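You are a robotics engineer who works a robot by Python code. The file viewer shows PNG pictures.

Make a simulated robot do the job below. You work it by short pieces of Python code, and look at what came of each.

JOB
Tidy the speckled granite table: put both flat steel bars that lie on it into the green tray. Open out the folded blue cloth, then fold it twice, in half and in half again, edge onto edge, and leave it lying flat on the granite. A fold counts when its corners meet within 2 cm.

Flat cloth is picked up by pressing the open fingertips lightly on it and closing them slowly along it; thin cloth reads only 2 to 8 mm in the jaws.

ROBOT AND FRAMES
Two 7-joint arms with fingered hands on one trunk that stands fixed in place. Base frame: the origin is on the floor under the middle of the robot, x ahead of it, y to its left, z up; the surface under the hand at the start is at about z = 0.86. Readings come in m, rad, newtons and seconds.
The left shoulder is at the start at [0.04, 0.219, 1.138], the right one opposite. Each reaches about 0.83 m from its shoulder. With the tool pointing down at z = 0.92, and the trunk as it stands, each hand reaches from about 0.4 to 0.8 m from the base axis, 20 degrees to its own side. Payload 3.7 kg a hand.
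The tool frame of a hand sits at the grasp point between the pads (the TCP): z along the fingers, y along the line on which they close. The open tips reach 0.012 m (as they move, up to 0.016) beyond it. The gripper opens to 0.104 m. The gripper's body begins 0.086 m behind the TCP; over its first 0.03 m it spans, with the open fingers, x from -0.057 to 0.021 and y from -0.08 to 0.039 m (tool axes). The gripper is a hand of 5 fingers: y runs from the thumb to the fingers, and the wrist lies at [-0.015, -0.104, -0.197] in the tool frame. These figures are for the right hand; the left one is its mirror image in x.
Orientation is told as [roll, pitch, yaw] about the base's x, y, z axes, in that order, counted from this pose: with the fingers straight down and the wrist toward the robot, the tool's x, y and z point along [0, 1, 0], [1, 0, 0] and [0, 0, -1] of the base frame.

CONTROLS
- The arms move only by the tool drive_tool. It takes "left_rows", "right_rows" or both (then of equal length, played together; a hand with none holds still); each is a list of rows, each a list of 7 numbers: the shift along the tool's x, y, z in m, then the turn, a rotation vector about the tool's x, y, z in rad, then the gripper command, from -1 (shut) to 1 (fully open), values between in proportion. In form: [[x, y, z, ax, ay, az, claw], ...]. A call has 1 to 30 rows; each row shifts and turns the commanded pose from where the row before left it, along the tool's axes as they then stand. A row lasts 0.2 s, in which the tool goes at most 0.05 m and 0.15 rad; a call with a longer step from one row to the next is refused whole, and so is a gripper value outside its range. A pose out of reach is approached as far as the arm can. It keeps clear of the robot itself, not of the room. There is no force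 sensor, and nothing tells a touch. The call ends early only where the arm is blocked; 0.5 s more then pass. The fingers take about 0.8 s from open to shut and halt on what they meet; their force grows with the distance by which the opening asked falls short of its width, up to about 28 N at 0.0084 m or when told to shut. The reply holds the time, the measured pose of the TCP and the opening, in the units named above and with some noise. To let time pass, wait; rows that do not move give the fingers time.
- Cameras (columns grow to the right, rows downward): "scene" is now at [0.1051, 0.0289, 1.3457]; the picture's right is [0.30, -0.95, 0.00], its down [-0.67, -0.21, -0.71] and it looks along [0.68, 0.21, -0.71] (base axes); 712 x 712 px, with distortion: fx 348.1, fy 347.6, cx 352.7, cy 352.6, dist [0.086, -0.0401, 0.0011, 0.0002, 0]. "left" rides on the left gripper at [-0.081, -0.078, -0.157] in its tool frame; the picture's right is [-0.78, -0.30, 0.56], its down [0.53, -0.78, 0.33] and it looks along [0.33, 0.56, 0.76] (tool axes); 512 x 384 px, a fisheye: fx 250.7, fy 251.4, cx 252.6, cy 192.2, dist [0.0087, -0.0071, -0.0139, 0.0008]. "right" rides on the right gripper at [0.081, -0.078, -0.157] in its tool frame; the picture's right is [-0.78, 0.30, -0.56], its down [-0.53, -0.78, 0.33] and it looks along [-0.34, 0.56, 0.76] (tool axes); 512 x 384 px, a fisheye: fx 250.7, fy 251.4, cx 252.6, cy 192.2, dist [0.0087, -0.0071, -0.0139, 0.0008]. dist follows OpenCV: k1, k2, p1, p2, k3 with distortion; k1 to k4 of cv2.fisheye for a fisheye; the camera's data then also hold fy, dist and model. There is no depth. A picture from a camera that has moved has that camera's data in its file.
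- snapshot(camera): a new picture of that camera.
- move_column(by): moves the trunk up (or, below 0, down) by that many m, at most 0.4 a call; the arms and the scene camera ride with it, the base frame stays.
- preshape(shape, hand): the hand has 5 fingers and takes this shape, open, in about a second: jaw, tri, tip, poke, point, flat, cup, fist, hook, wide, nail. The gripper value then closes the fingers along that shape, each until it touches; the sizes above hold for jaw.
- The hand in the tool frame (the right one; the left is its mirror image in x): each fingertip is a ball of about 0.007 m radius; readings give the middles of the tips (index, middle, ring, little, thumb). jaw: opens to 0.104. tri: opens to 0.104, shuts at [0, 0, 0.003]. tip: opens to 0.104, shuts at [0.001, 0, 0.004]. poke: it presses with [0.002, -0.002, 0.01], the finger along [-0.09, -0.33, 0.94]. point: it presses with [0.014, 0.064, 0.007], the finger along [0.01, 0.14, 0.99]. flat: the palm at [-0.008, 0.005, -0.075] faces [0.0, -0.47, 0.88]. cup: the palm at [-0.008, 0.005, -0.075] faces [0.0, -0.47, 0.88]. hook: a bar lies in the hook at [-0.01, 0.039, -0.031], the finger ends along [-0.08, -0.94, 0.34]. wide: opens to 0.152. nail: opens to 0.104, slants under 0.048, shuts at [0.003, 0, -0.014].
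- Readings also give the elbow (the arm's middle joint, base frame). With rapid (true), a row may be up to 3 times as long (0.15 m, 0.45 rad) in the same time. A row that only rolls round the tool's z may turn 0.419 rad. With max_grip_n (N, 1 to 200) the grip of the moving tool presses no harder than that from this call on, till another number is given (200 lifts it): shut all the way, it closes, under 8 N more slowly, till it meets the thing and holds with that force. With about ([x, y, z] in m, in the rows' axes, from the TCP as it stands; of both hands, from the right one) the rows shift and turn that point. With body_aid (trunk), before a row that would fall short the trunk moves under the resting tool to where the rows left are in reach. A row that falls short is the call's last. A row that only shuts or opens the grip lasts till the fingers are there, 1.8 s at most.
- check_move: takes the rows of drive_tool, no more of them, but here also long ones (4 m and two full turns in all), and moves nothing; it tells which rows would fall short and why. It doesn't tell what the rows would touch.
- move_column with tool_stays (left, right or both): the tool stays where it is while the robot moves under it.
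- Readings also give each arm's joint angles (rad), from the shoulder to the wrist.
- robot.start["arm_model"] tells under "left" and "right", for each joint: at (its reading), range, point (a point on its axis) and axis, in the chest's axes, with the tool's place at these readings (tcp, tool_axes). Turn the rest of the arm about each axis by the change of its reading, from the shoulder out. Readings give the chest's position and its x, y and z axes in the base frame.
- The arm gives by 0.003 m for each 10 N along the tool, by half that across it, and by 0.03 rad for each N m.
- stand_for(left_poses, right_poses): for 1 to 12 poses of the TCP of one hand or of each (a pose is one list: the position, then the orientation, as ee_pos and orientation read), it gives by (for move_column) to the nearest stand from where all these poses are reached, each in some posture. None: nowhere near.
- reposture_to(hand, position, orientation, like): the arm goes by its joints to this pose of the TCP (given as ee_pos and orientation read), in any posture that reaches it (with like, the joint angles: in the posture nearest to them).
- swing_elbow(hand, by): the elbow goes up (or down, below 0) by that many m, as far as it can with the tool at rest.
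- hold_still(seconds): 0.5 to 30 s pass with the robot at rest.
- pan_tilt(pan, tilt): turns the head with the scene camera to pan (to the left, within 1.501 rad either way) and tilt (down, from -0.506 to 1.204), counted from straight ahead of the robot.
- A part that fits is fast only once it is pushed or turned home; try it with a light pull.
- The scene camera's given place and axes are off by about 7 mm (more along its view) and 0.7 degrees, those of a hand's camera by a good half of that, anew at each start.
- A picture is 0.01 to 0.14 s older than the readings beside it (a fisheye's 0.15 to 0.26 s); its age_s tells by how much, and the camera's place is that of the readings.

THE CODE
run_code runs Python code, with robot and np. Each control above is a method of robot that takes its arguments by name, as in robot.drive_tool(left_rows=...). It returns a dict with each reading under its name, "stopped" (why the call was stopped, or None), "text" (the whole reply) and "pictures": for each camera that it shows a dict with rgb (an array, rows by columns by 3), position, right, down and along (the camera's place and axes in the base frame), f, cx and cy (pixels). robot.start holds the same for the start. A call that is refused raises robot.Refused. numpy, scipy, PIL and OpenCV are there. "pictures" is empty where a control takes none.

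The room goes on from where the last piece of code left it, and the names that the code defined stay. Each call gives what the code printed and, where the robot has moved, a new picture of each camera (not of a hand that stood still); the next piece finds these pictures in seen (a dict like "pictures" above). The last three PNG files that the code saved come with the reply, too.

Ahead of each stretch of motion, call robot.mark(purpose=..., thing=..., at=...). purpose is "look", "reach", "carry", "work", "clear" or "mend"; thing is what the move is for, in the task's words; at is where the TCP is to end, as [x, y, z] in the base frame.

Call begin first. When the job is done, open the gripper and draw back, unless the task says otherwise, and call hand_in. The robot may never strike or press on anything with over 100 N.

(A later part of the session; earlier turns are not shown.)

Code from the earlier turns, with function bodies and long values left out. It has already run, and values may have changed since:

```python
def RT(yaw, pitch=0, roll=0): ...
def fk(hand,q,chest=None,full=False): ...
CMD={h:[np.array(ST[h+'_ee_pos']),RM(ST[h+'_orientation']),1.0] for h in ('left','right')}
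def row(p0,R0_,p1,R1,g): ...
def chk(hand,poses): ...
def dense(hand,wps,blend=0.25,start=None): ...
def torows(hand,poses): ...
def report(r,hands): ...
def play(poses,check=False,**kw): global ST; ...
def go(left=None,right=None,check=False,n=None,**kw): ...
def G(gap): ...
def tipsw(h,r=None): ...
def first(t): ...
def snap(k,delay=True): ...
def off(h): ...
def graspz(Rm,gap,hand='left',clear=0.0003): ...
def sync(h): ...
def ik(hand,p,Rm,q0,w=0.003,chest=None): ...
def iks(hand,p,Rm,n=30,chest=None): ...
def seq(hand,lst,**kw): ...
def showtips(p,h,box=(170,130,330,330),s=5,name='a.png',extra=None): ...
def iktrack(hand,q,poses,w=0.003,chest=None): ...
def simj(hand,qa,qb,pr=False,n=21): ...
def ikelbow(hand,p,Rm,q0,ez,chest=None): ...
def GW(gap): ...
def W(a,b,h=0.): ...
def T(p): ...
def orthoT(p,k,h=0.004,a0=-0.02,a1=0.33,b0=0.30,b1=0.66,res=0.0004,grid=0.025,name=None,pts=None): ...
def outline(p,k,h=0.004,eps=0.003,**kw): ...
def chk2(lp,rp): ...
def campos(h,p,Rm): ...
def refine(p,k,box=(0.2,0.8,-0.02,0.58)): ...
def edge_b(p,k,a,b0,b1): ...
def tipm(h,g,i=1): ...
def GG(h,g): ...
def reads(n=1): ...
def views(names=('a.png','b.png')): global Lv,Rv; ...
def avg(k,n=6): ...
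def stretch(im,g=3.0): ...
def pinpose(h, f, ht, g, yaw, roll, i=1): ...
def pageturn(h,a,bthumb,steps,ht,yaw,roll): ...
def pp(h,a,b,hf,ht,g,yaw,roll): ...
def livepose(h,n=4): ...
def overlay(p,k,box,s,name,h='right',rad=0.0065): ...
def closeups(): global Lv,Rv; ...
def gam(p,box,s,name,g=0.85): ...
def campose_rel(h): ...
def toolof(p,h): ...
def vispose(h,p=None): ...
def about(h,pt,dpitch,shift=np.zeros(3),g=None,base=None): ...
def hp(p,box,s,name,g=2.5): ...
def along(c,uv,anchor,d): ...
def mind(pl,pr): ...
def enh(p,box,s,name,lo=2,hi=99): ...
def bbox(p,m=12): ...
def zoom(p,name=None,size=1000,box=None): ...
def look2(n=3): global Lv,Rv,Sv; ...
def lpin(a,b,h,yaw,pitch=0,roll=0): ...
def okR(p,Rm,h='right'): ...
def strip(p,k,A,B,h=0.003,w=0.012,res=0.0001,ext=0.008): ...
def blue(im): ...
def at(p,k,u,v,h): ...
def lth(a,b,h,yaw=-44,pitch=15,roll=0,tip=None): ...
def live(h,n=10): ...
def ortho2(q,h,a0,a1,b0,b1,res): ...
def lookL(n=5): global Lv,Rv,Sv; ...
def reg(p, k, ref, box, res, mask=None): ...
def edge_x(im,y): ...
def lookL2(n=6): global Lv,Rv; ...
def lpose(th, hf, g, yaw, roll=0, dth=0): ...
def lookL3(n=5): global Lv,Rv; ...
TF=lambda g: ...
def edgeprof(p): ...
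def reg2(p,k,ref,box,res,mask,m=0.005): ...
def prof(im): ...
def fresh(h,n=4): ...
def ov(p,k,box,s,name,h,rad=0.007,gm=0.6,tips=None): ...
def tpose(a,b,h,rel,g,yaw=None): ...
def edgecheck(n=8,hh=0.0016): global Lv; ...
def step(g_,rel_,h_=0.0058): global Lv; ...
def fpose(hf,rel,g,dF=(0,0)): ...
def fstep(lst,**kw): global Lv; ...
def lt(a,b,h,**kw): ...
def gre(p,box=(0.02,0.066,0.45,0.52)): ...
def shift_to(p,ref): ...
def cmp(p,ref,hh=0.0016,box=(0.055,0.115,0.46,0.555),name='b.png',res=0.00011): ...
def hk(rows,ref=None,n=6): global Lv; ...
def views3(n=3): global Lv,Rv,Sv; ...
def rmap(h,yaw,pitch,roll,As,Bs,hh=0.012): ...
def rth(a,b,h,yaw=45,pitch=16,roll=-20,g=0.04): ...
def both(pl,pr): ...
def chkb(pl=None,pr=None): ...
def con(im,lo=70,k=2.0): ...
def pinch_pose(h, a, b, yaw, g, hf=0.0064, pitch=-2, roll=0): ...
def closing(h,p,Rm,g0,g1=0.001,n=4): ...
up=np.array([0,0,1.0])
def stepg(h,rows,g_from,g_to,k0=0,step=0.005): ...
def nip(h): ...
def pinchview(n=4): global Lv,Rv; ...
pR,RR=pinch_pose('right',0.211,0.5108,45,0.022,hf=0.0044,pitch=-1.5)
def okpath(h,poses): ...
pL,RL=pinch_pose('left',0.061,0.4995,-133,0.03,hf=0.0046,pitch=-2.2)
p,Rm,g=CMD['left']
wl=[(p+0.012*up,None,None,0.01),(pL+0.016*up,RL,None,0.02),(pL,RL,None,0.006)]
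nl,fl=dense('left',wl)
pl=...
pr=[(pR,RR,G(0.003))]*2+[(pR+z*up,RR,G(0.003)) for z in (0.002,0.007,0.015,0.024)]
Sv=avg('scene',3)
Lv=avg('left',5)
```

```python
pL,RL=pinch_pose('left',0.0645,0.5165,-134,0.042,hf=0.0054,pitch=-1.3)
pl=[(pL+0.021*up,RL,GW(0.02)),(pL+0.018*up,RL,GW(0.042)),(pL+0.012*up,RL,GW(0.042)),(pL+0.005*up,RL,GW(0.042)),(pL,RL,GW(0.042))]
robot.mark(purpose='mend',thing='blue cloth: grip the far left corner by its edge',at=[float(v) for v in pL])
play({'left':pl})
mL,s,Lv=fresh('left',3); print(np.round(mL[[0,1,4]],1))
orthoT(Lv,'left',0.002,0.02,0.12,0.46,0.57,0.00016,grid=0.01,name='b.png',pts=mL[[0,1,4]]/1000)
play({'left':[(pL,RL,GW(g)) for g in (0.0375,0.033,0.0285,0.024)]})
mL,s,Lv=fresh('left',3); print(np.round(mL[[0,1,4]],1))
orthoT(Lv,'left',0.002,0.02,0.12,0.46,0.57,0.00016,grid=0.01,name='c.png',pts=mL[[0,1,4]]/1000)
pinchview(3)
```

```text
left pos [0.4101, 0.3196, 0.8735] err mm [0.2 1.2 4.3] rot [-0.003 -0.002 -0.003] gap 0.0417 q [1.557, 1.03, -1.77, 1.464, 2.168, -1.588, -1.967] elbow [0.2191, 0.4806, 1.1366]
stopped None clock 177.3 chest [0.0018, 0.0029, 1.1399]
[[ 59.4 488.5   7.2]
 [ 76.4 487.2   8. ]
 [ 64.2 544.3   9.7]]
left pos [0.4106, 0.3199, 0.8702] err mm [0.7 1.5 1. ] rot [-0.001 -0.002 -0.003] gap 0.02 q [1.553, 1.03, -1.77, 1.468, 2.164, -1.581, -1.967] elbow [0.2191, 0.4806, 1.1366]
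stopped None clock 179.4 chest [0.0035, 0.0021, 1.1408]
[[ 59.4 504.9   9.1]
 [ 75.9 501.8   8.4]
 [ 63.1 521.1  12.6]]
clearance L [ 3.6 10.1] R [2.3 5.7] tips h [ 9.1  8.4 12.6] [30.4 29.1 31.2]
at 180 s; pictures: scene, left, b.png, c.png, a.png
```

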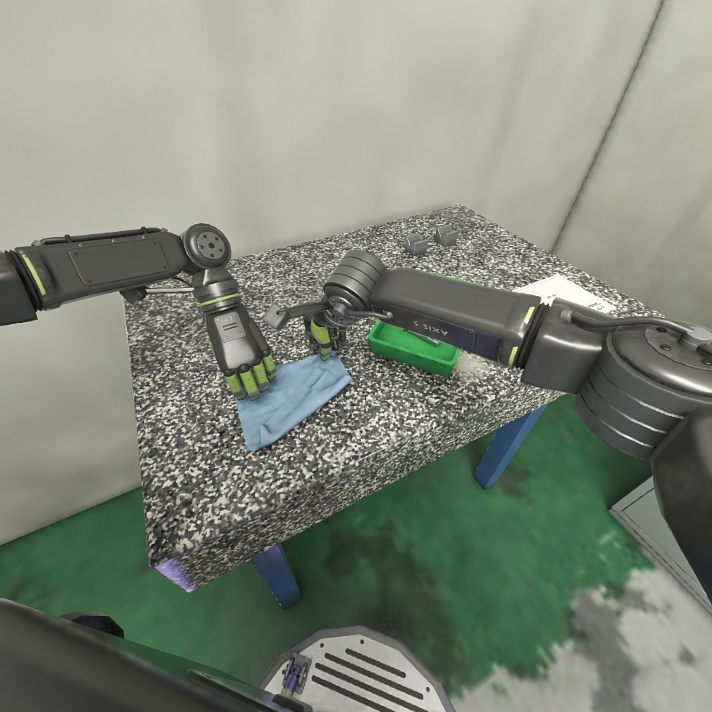

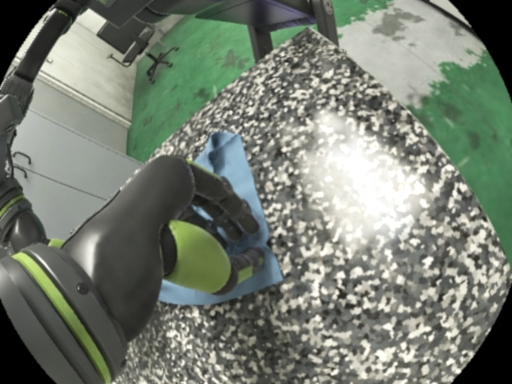

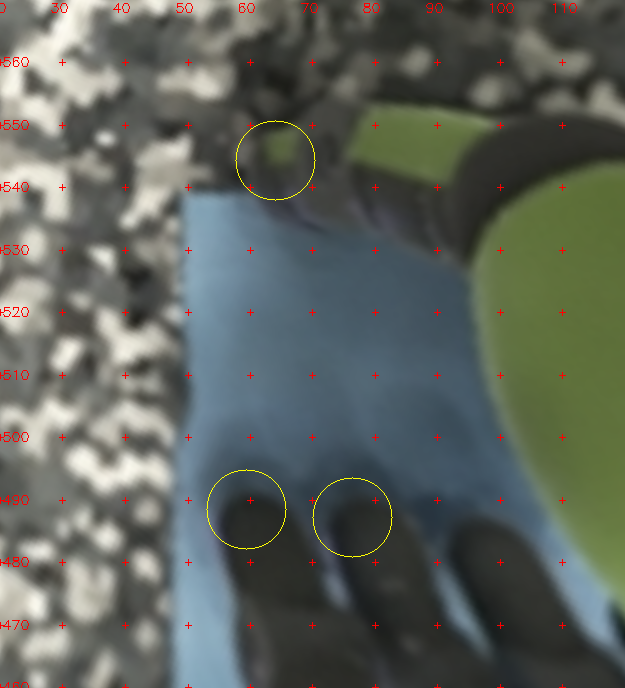

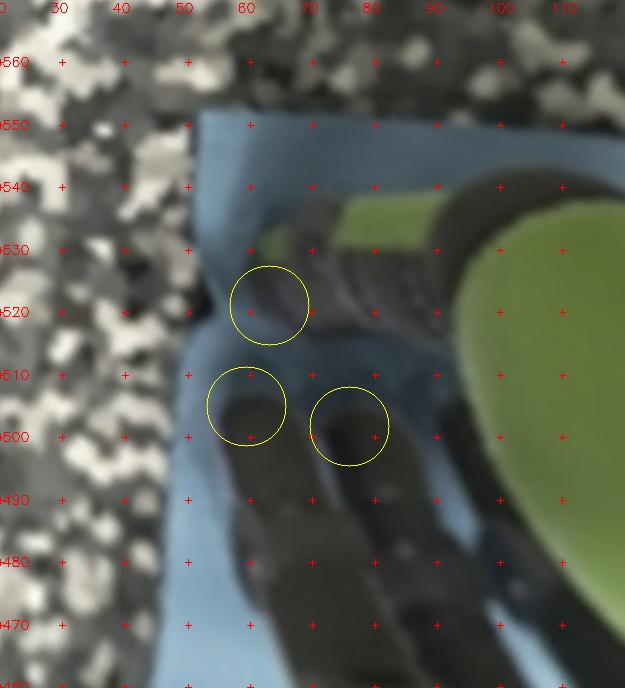

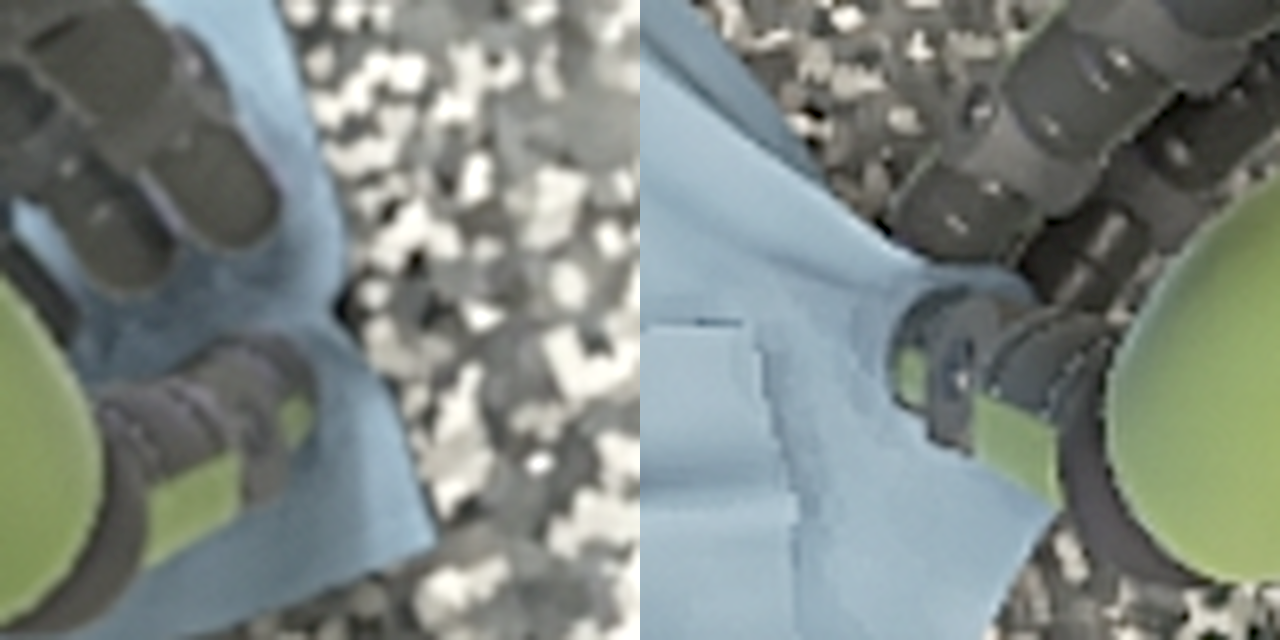

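```python
def lthumb(a,b,h,g,yaw=-134,pitch=12): return (*lth(a,b,h,yaw=yaw,pitch=pitch,tip=np.array([0,-0.0075-g/2,0.003])),GW(g))
rows=[lthumb(0.0645,0.5355,0.0066,0.024,pitch=4),lthumb(0.0645,0.533,0.0066,0.024,pitch=10)]+[lthumb(0.0645,b,0.0066,0.024) for b in (0.529,0.525,0.521,0.517)]
if chkb(rows):
    play({'left':rows})
    mL,s,Lv=fresh('left',3); print(np.round(mL[[0,1,4]],1))
    orthoT(Lv,'left',0.002,0.02,0.12,0.45,0.57,0.00016,grid=0.01,name='c.png',pts=mL[[0,1,4]]/1000)
    pinchview(3)
```

```text
left pos [0.3984, 0.3068, 0.878] err mm [0.9 1.3 5.2] rot [ 0.005 -0.009  0.   ] gap 0.0262 q [1.539, 0.984, -1.805, 1.33, 2.372, -1.698, -2.049] elbow [0.2305, 0.4734, 1.1247]
stopped None clock 181.7 chest [0.0023, 0.0023, 1.1355]
[[ 59.8 479.3  16. ]
 [ 76.7 480.3  15.7]
 [ 64.1 520.1  10. ]]
clearance L [28.1 28.7] R [2.3 5.7] tips h [16.  15.7 10. ] [30.1 28.8 30.9]
at 182 s; pictures: scene, left, c.png, a.png
```

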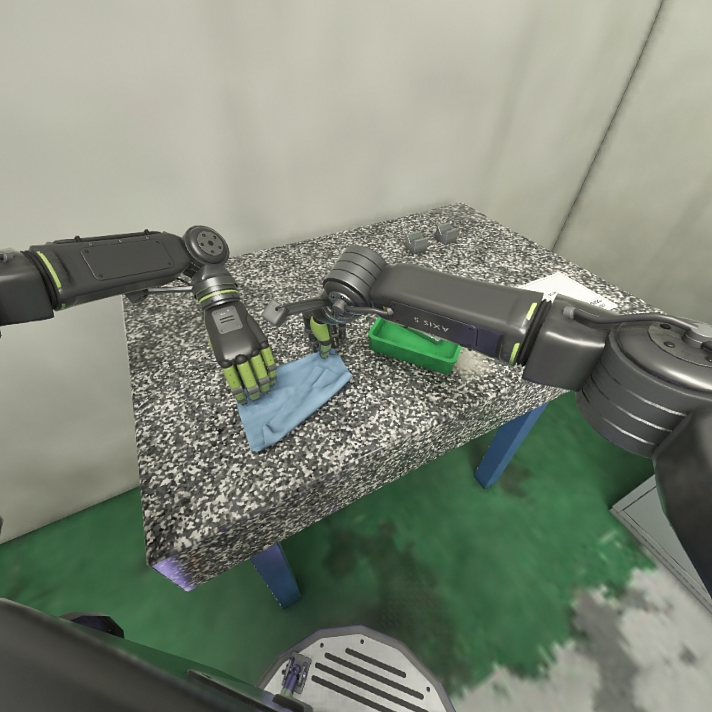

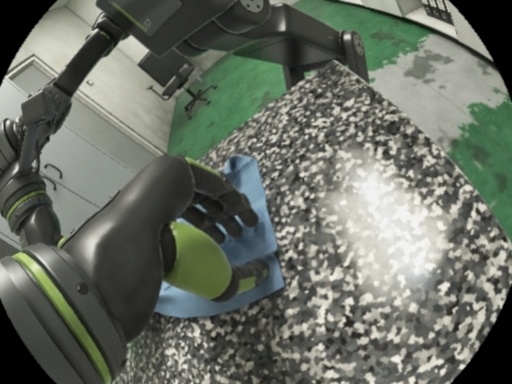

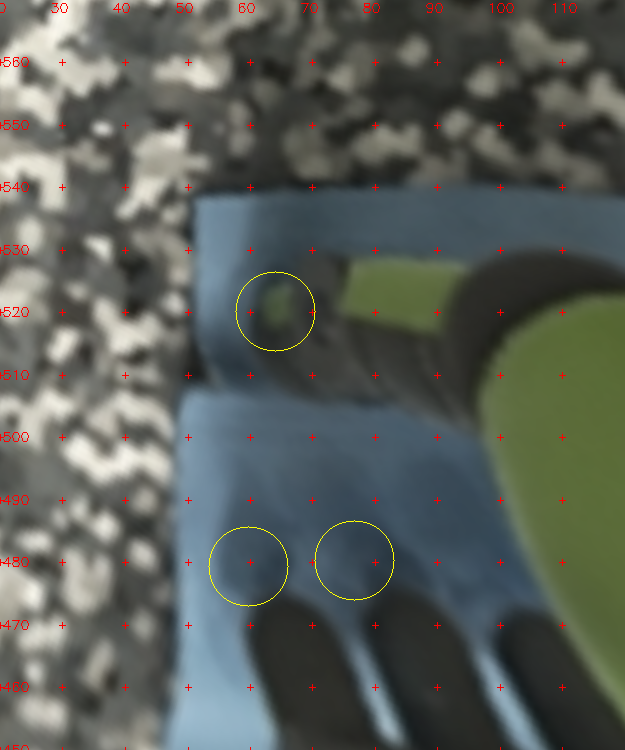

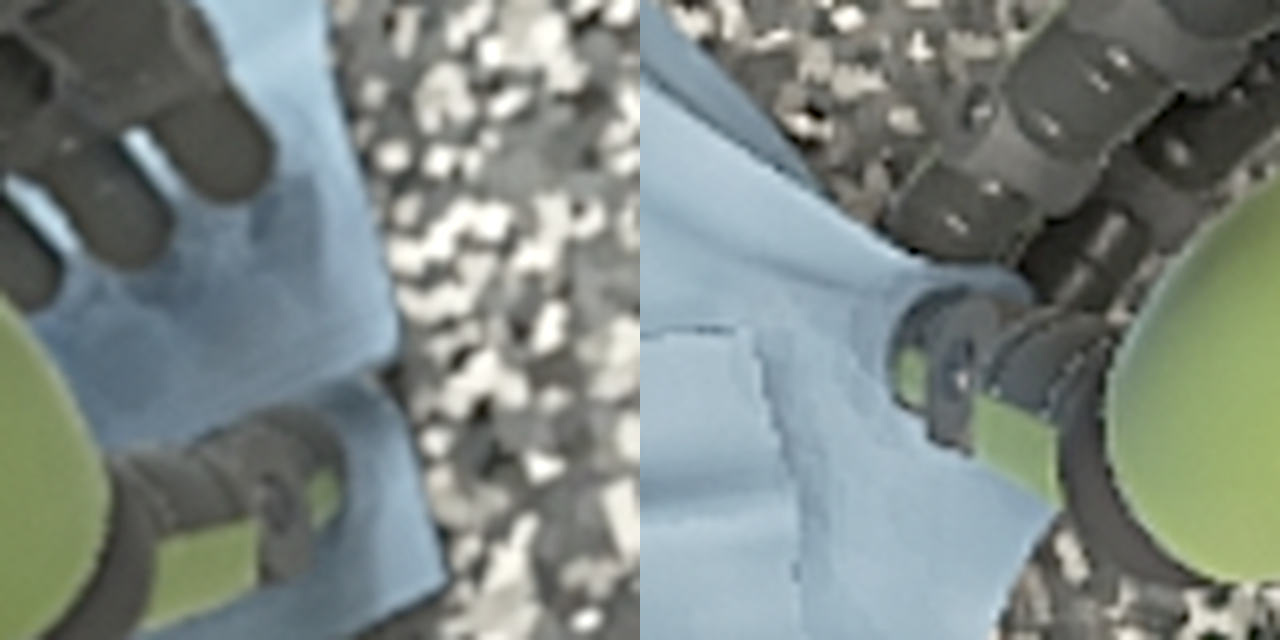

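```python
rows=[lthumb(0.0645,0.5145,0.0068,0.024,pitch=6),lthumb(0.0645,0.512,0.0074,0.024,pitch=-1.5)]
pL,RL,_=rows[-1]
rows+=[(pL,RL,GW(g)) for g in (0.0185,0.013,0.008,0.003)]
if chkb(rows):
    play({'left':rows})
    mL,s,Lv=fresh('left',3); print(np.round(mL[[0,1,4]],1))
    orthoT(Lv,'left',0.002,0.02,0.12,0.45,0.57,0.00016,grid=0.01,name='c.png',pts=mL[[0,1,4]]/1000)
    pinchview(3)
```

```text
left pos [0.3929, 0.3013, 0.8714] err mm [-0.3  0.1  2.3] rot [-0.005 -0.001  0.002] gap 0.0074 q [1.6, 1.059, -1.813, 1.583, 2.183, -1.532, -1.897] elbow [0.2124, 0.4845, 1.1372]
stopped None clock 184.2 chest [0.0024, 0.0023, 1.1355]
[[ 58.9 479.5   9.3]
 [ 75.9 482.3   9.9]
 [ 63.4 487.8  13.7]]
clearance L [-3.   0.8] R [2.3 5.7] tips h [ 9.3  9.9 13.7] [30.4 29.1 31.2]
at 184 s; pictures: scene, left, c.png, a.png
```

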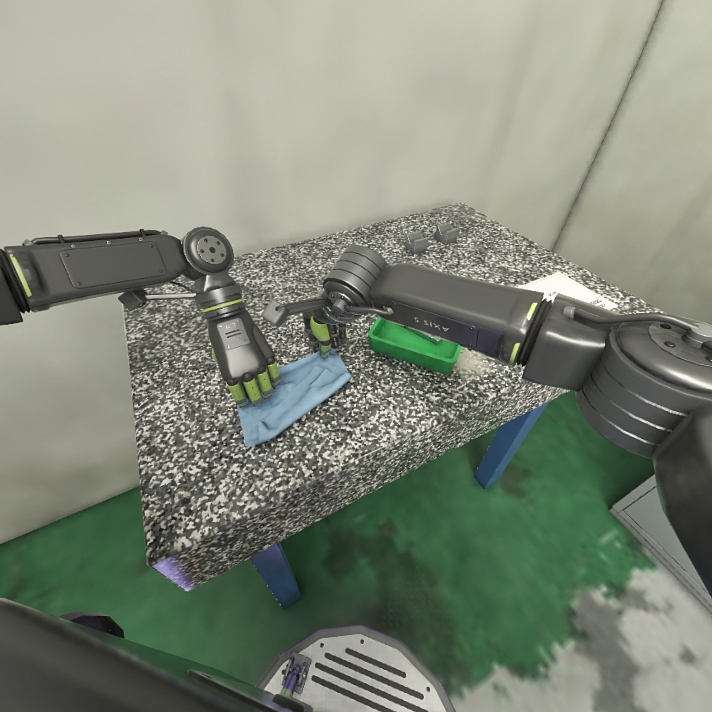

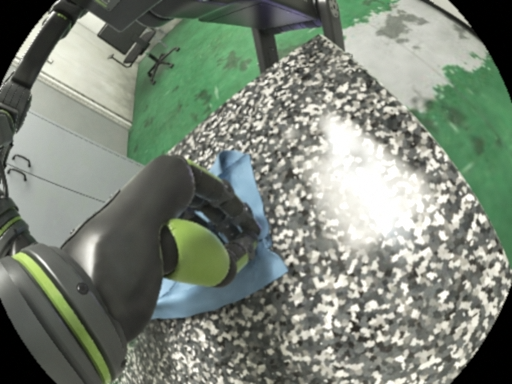

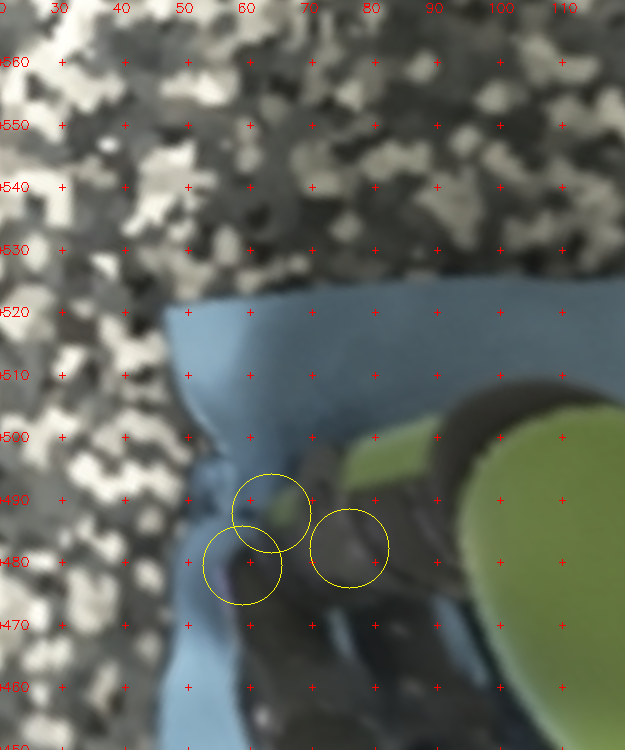

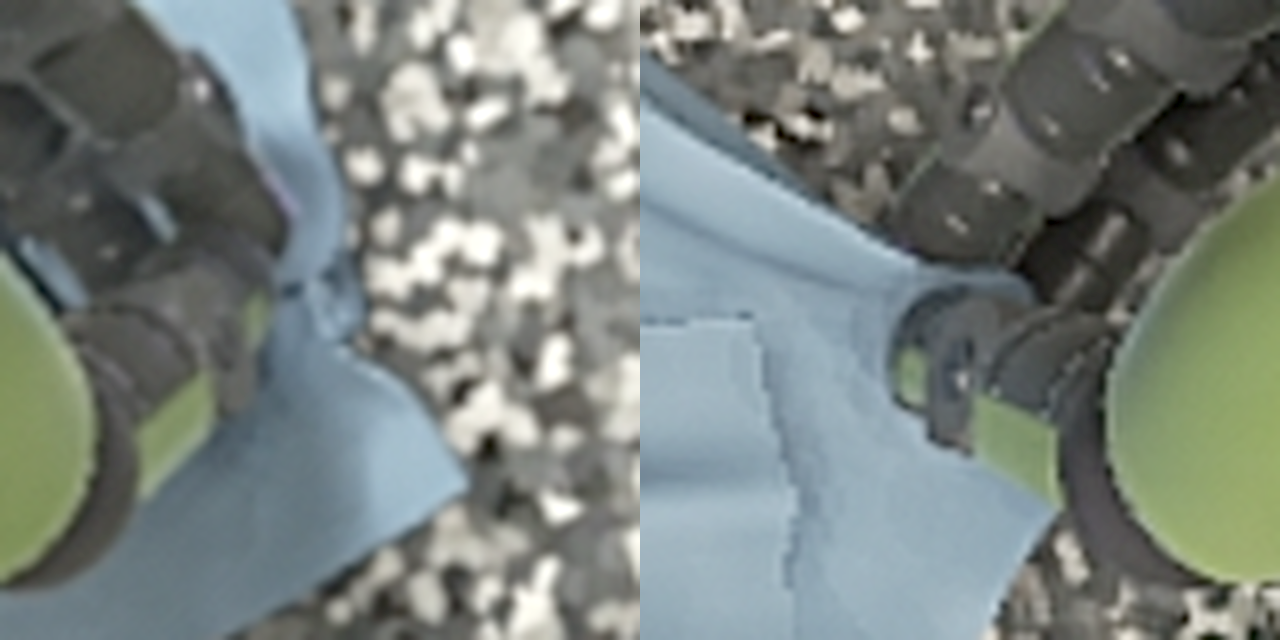

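```python
play({'left':[(pL+z*up,RL,GW(0.003)) for z in (0.0015,0.003,0.0045,0.008,0.014)]})
mL,s,Lv=fresh('left',3); print(np.round(mL[[0,1,4]],1))
orthoT(Lv,'left',0.002,0.02,0.12,0.45,0.57,0.00016,grid=0.01,name='c.png',pts=mL[[0,1,4]]/1000)
pinchview(3)
```

```text
left pos [0.3921, 0.3031, 0.8852] err mm [-1.1  1.9  2.1] rot [0.004 0.004 0.002] gap 0.0016 q [1.621, 1.063, -1.799, 1.59, 2.187, -1.562, -1.874] elbow [0.2133, 0.4873, 1.1365]
stopped None clock 185.7 chest [0.0026, 0.0025, 1.1355]
[[ 57.9 482.8  19.9]
 [ 74.8 484.8  19.3]
 [ 63.8 500.3  21.7]]
clearance L [5.1 5.8] R [2.3 5.7] tips h [19.9 19.3 21.7] [30.3 29.  31.1]
at 186 s; pictures: scene, left, c.png, a.png
```

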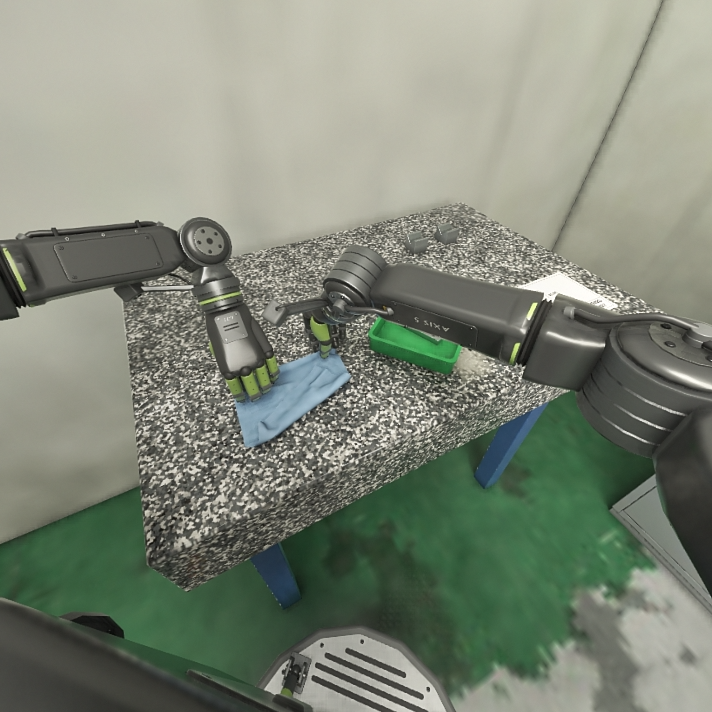

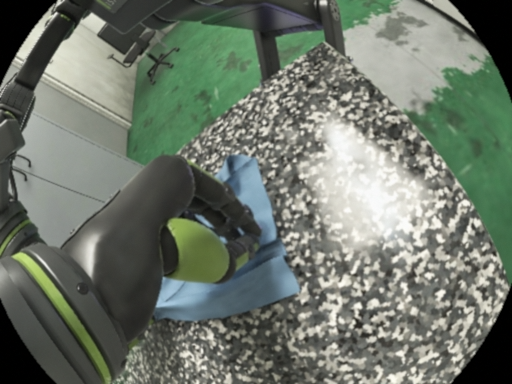

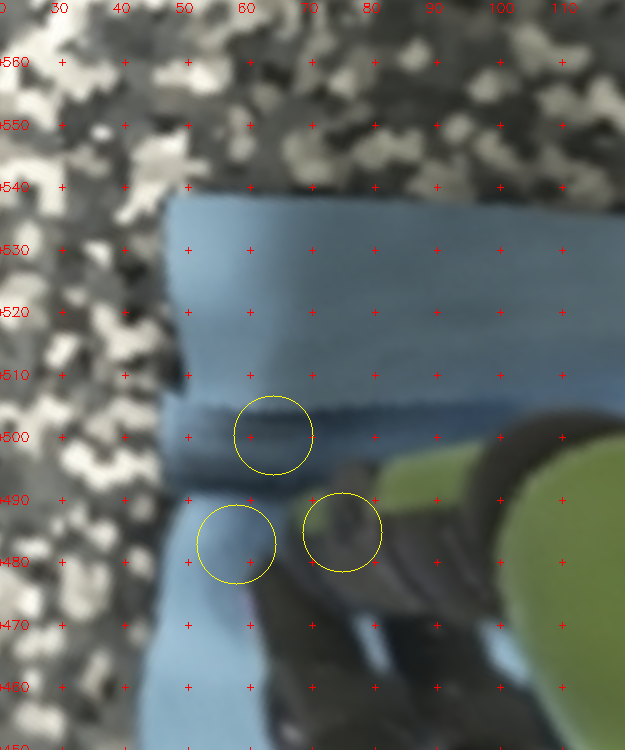

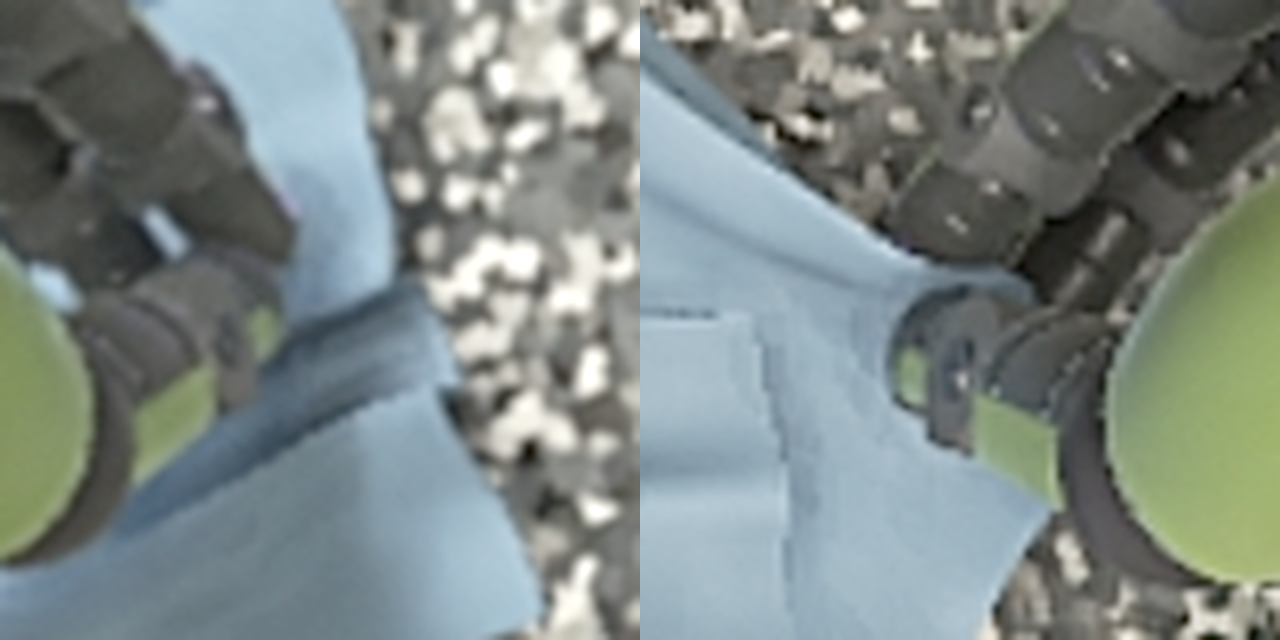

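```python
g=0.036
rows=[lthumb(0.0645,0.518,0.024,0.018,pitch=5),lthumb(0.0645,0.534,0.022,g,pitch=11),lthumb(0.0645,0.537,0.013,g,pitch=15),lthumb(0.0645,0.537,0.0068,g,pitch=15)]
rows+=[lthumb(0.0645,b,0.0068,g,pitch=15) for b in (0.532,0.526,0.520,0.514,0.508)]
print(mind(rows,[CMD['right']]*len(rows)))
if chkb(rows):
    robot.mark(purpose='mend',thing='blue cloth: push up a ridge at the far left corner',at=[float(v) for v in rows[-1][0]])
    play({'left':rows})
    mL,s,Lv=fresh('left',3); print(np.round(mL[[0,1,4]],1))
    orthoT(Lv,'left',0.002,0.02,0.12,0.43,0.55,0.00016,grid=0.01,name='c.png',pts=mL[[0,1,4]]/1000)
    pinchview(3)
```

```text
0.10051694285602934
left pos [0.3875, 0.2959, 0.8794] err mm [0.2 0.7 3.9] rot [ 0.005 -0.006  0.001] gap 0.0368 q [1.522, 0.988, -1.796, 1.353, 2.414, -1.705, -2.033] elbow [0.231, 0.473, 1.1209]
stopped None clock 188.0 chest [0.0022, 0.0022, 1.1353]
[[ 59.9 457.7  21.2]
 [ 77.2 457.5  20.3]
 [ 66.3 507.4   9.8]]
clearance L [38.  38.7] R [2.3 5.7] tips h [21.2 20.3  9.8] [30.4 29.1 31.2]
at 188 s; pictures: scene, left, c.png, a.png
```

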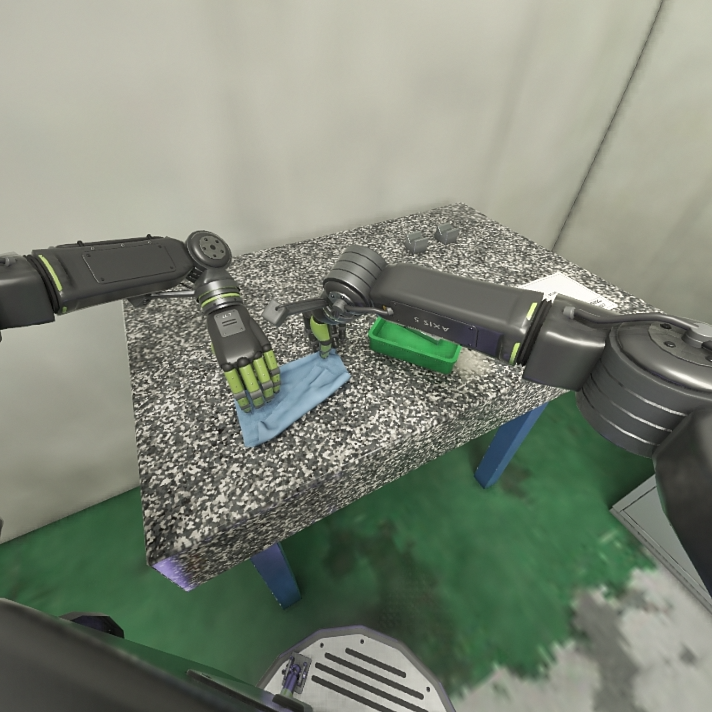

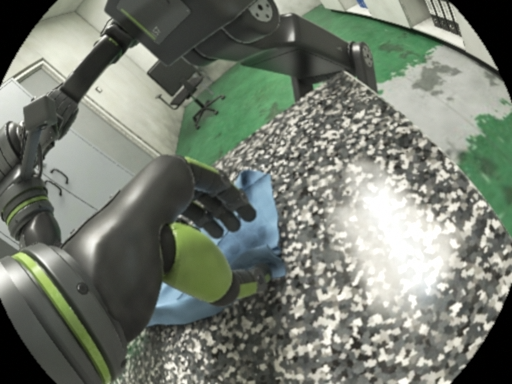

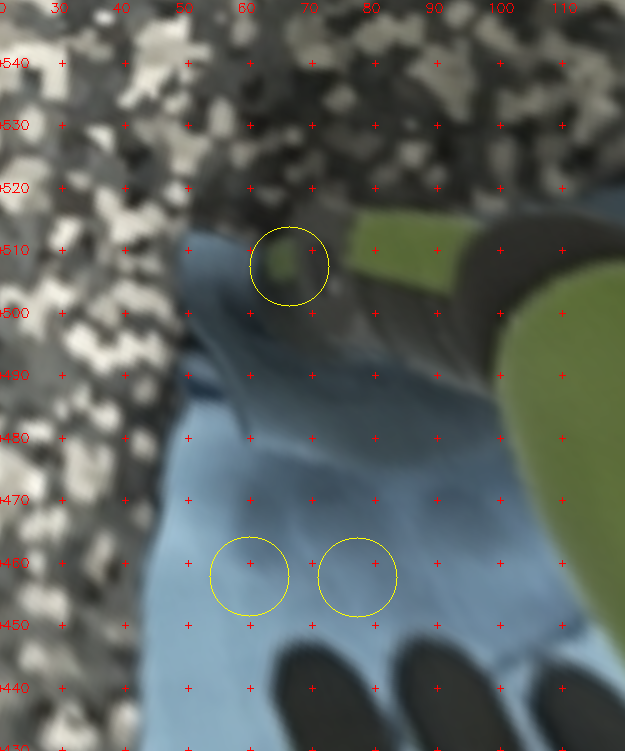

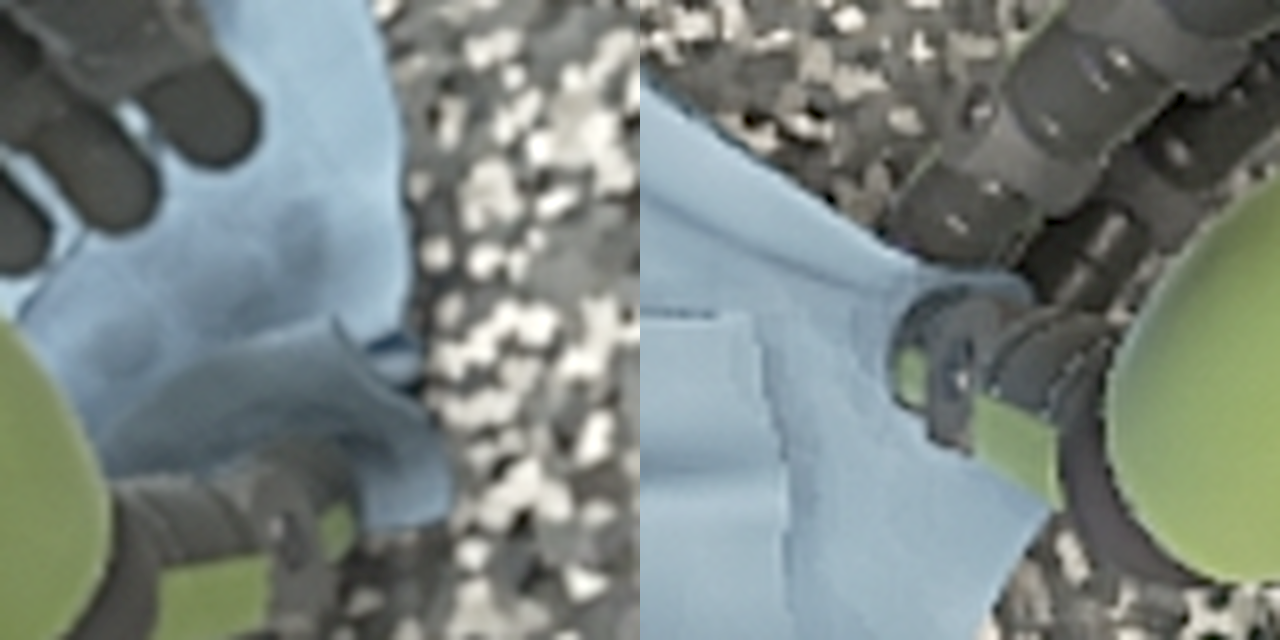

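```python
rows=[lthumb(0.0645,0.5075,0.0075,g,pitch=10),lthumb(0.0645,0.507,0.0085,g,pitch=6),lthumb(0.0645,0.506,0.0118,g,pitch=5),
      lthumb(0.0645,0.504,0.012,0.022,pitch=5),lthumb(0.0645,0.501,0.012,0.010,pitch=5),lthumb(0.0645,0.4995,0.012,0.0015,pitch=5)]
rows+=[rows[-1]]
if chkb(rows):
    robot.mark(purpose='reach',thing='blue cloth: pinch the far left corner',at=[float(v) for v in rows[-1][0]])
    play({'left':rows})
    mL,s,Lv=fresh('left',3); print(np.round(mL[[0,1,4]],1))
    orthoT(Lv,'left',0.002,0.02,0.12,0.43,0.55,0.00016,grid=0.01,name='c.png',pts=mL[[0,1,4]]/1000)
    pinchview(3)
```

```text
left pos [0.3922, 0.3018, 0.8759] err mm [-0.2  1.1  1. ] rot [ 0.002 -0.001 -0.004] gap 0.0018 q [1.567, 1.033, -1.792, 1.485, 2.272, -1.609, -1.958] elbow [0.2188, 0.4806, 1.1328]
stopped None clock 189.9 chest [0.0027, 0.0025, 1.1352]
[[ 58.3 483.7  12.2]
 [ 75.9 484.9  11.8]
 [ 64.4 500.8  11.3]]
clearance L [4.7 6.3] R [2.3 5.7] tips h [12.2 11.8 11.3] [30.3 29.  31.1]
at 190 s; pictures: scene, left, c.png, a.png
```

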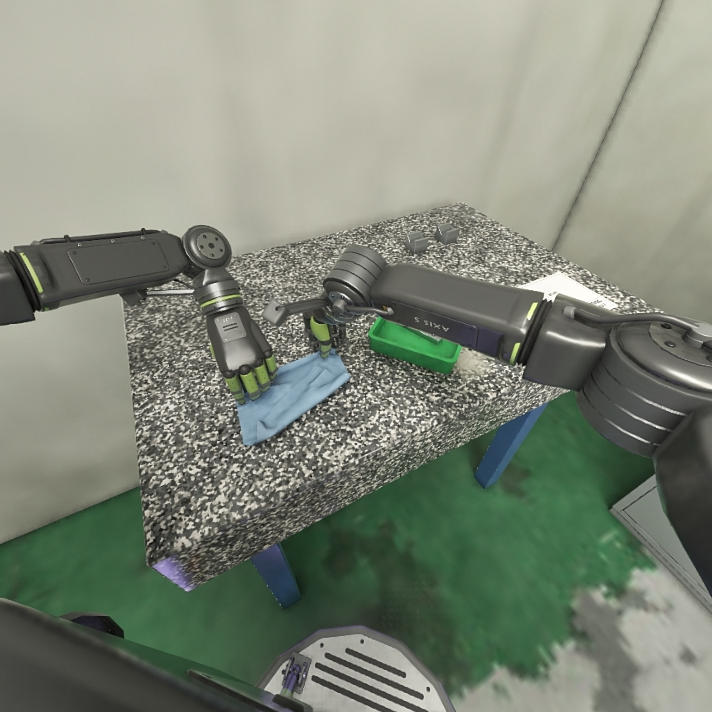

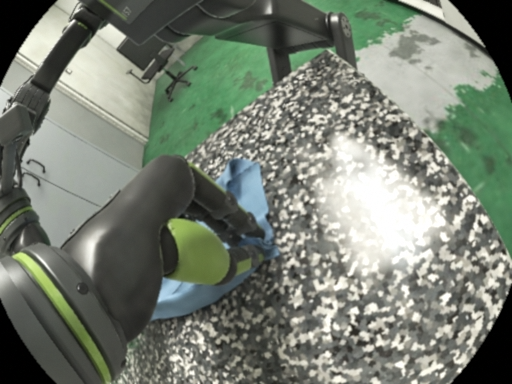

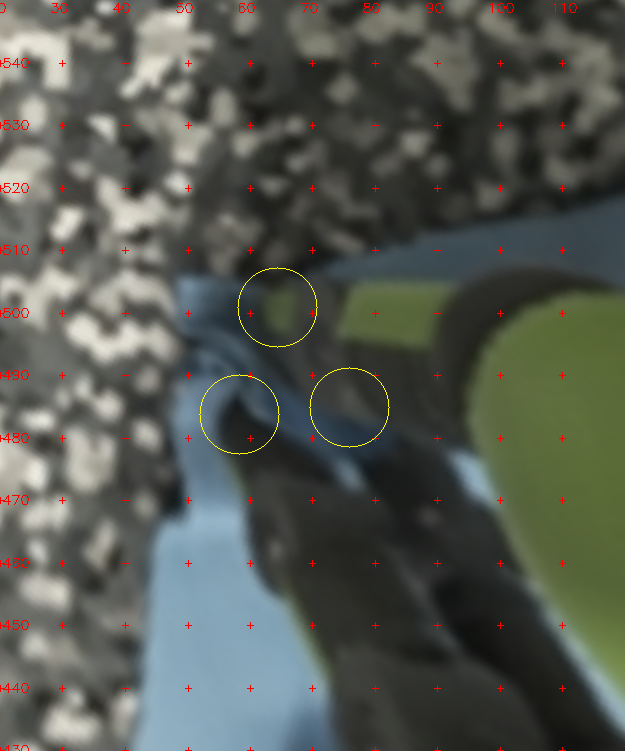

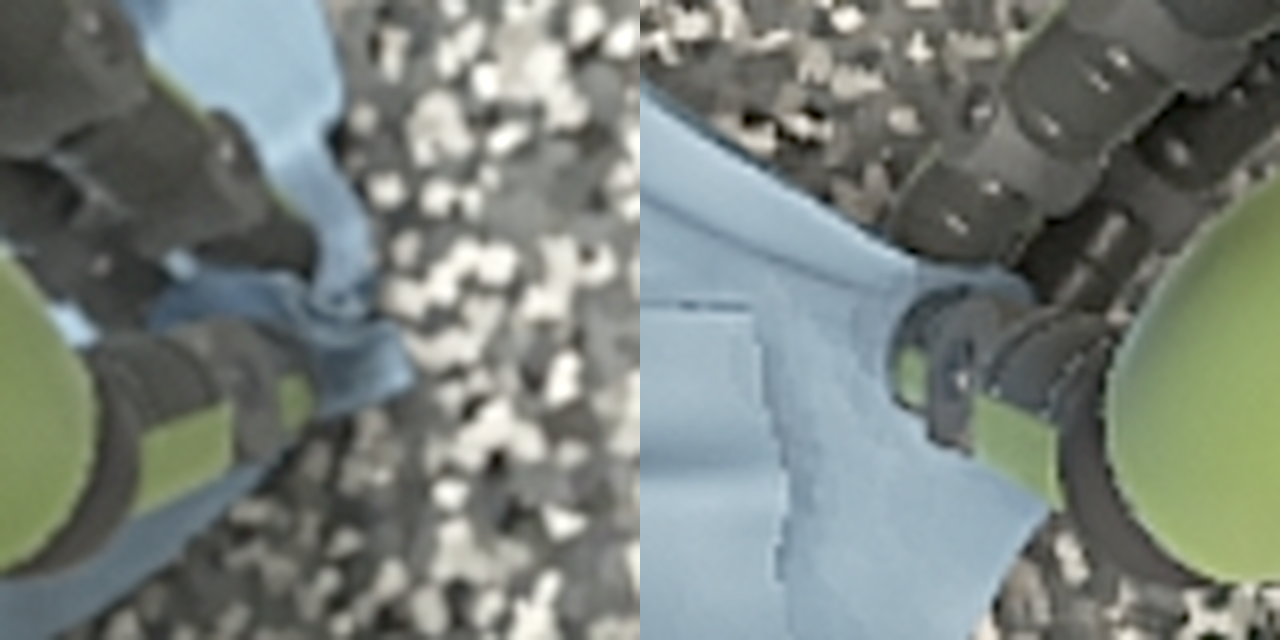

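```python
RLh=RT(-134,2,0); RRh=RT(45,0,-4)
def two(path,aL=0.064,aR=0.2125,db=0.012):
    wl=[(W(aL+q[3] if len(q)>4 else aL,q[0],q[1]),RLh,None,q[2]) for q in path]
    wr=[(W(aR+q[4] if len(q)>4 else aR,q[0]+db,q[1])-np.array([0,0,0.001]),RRh,None,q[2]) for q in path]
    nl,fl=dense('left',wl); nr,fr=dense('right',wr); n=max(nl,nr); return fl(n),fr(n)
print([okpath(h,[(W(a,0.46,0.09),Rm),(W(a,0.385,0.205),Rm)]) for h,a,Rm in (('left',0.064,RLh),('right',0.2125,RRh))])
pl,pr=two([(0.49,0.04,0.012),(0.47,0.09,0.02)]); print(len(pl),mind(pl,pr))
if chkb(pl,pr):
    robot.mark(purpose='work',thing='blue cloth: lift it by the far corners to open it out',at=[float(v) for v in pl[-1][0]])
    play({'left':pl,'right':pr})
    pinchview(3); zoom(Lv,'b.png',900); Sv=avg('scene',3); zoom(Sv,'c.png',1000,(200,300,385,480))
```

```text
[(True, 'every row is in reach\nleft fingertips at the last pose, as now bent (base frame): [[0.309, 0.23, 1.06], [0.324, 0.218, 1.06], [0.337, 0.208, 1.065], ['), (True, 'every row is in reach\nright fingertips at the last pose, as now bent (base frame): [[0.422, 0.131, 1.064], [0.434, 0.119, 1.062], [0.442, 0.104, 1.065')]
6 0.1065908626411195
left pos [0.3771, 0.2869, 0.9505] err mm [-0.5 -0.2  0.5] rot [-0.     0.006 -0.003] gap 0.0 q [1.684, 1.087, -1.71, 1.644, 2.286, -1.676, -1.766] elbow [0.2046, 0.487, 1.1592]
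right pos [0.4914, 0.1905, 0.9509] err mm [ 0.3 -0.1  1.9] rot [ 0.002 -0.004  0.001] gap 0.0 q [1.58, -0.031, -1.56, 1.339, -1.913, 1.016, -2.435] elbow [0.354, -0.1905, 1.1442]
stopped None clock 192.0 chest [0.003, 0.0025, 1.1405]
clearance L [0.4 0.5] R [2.3 5.7] tips h [84.7 84.7 84.6] [88.1 85.7 88.2]
at 193 s; pictures: scene, right, left, a.png, b.png, c.png
```

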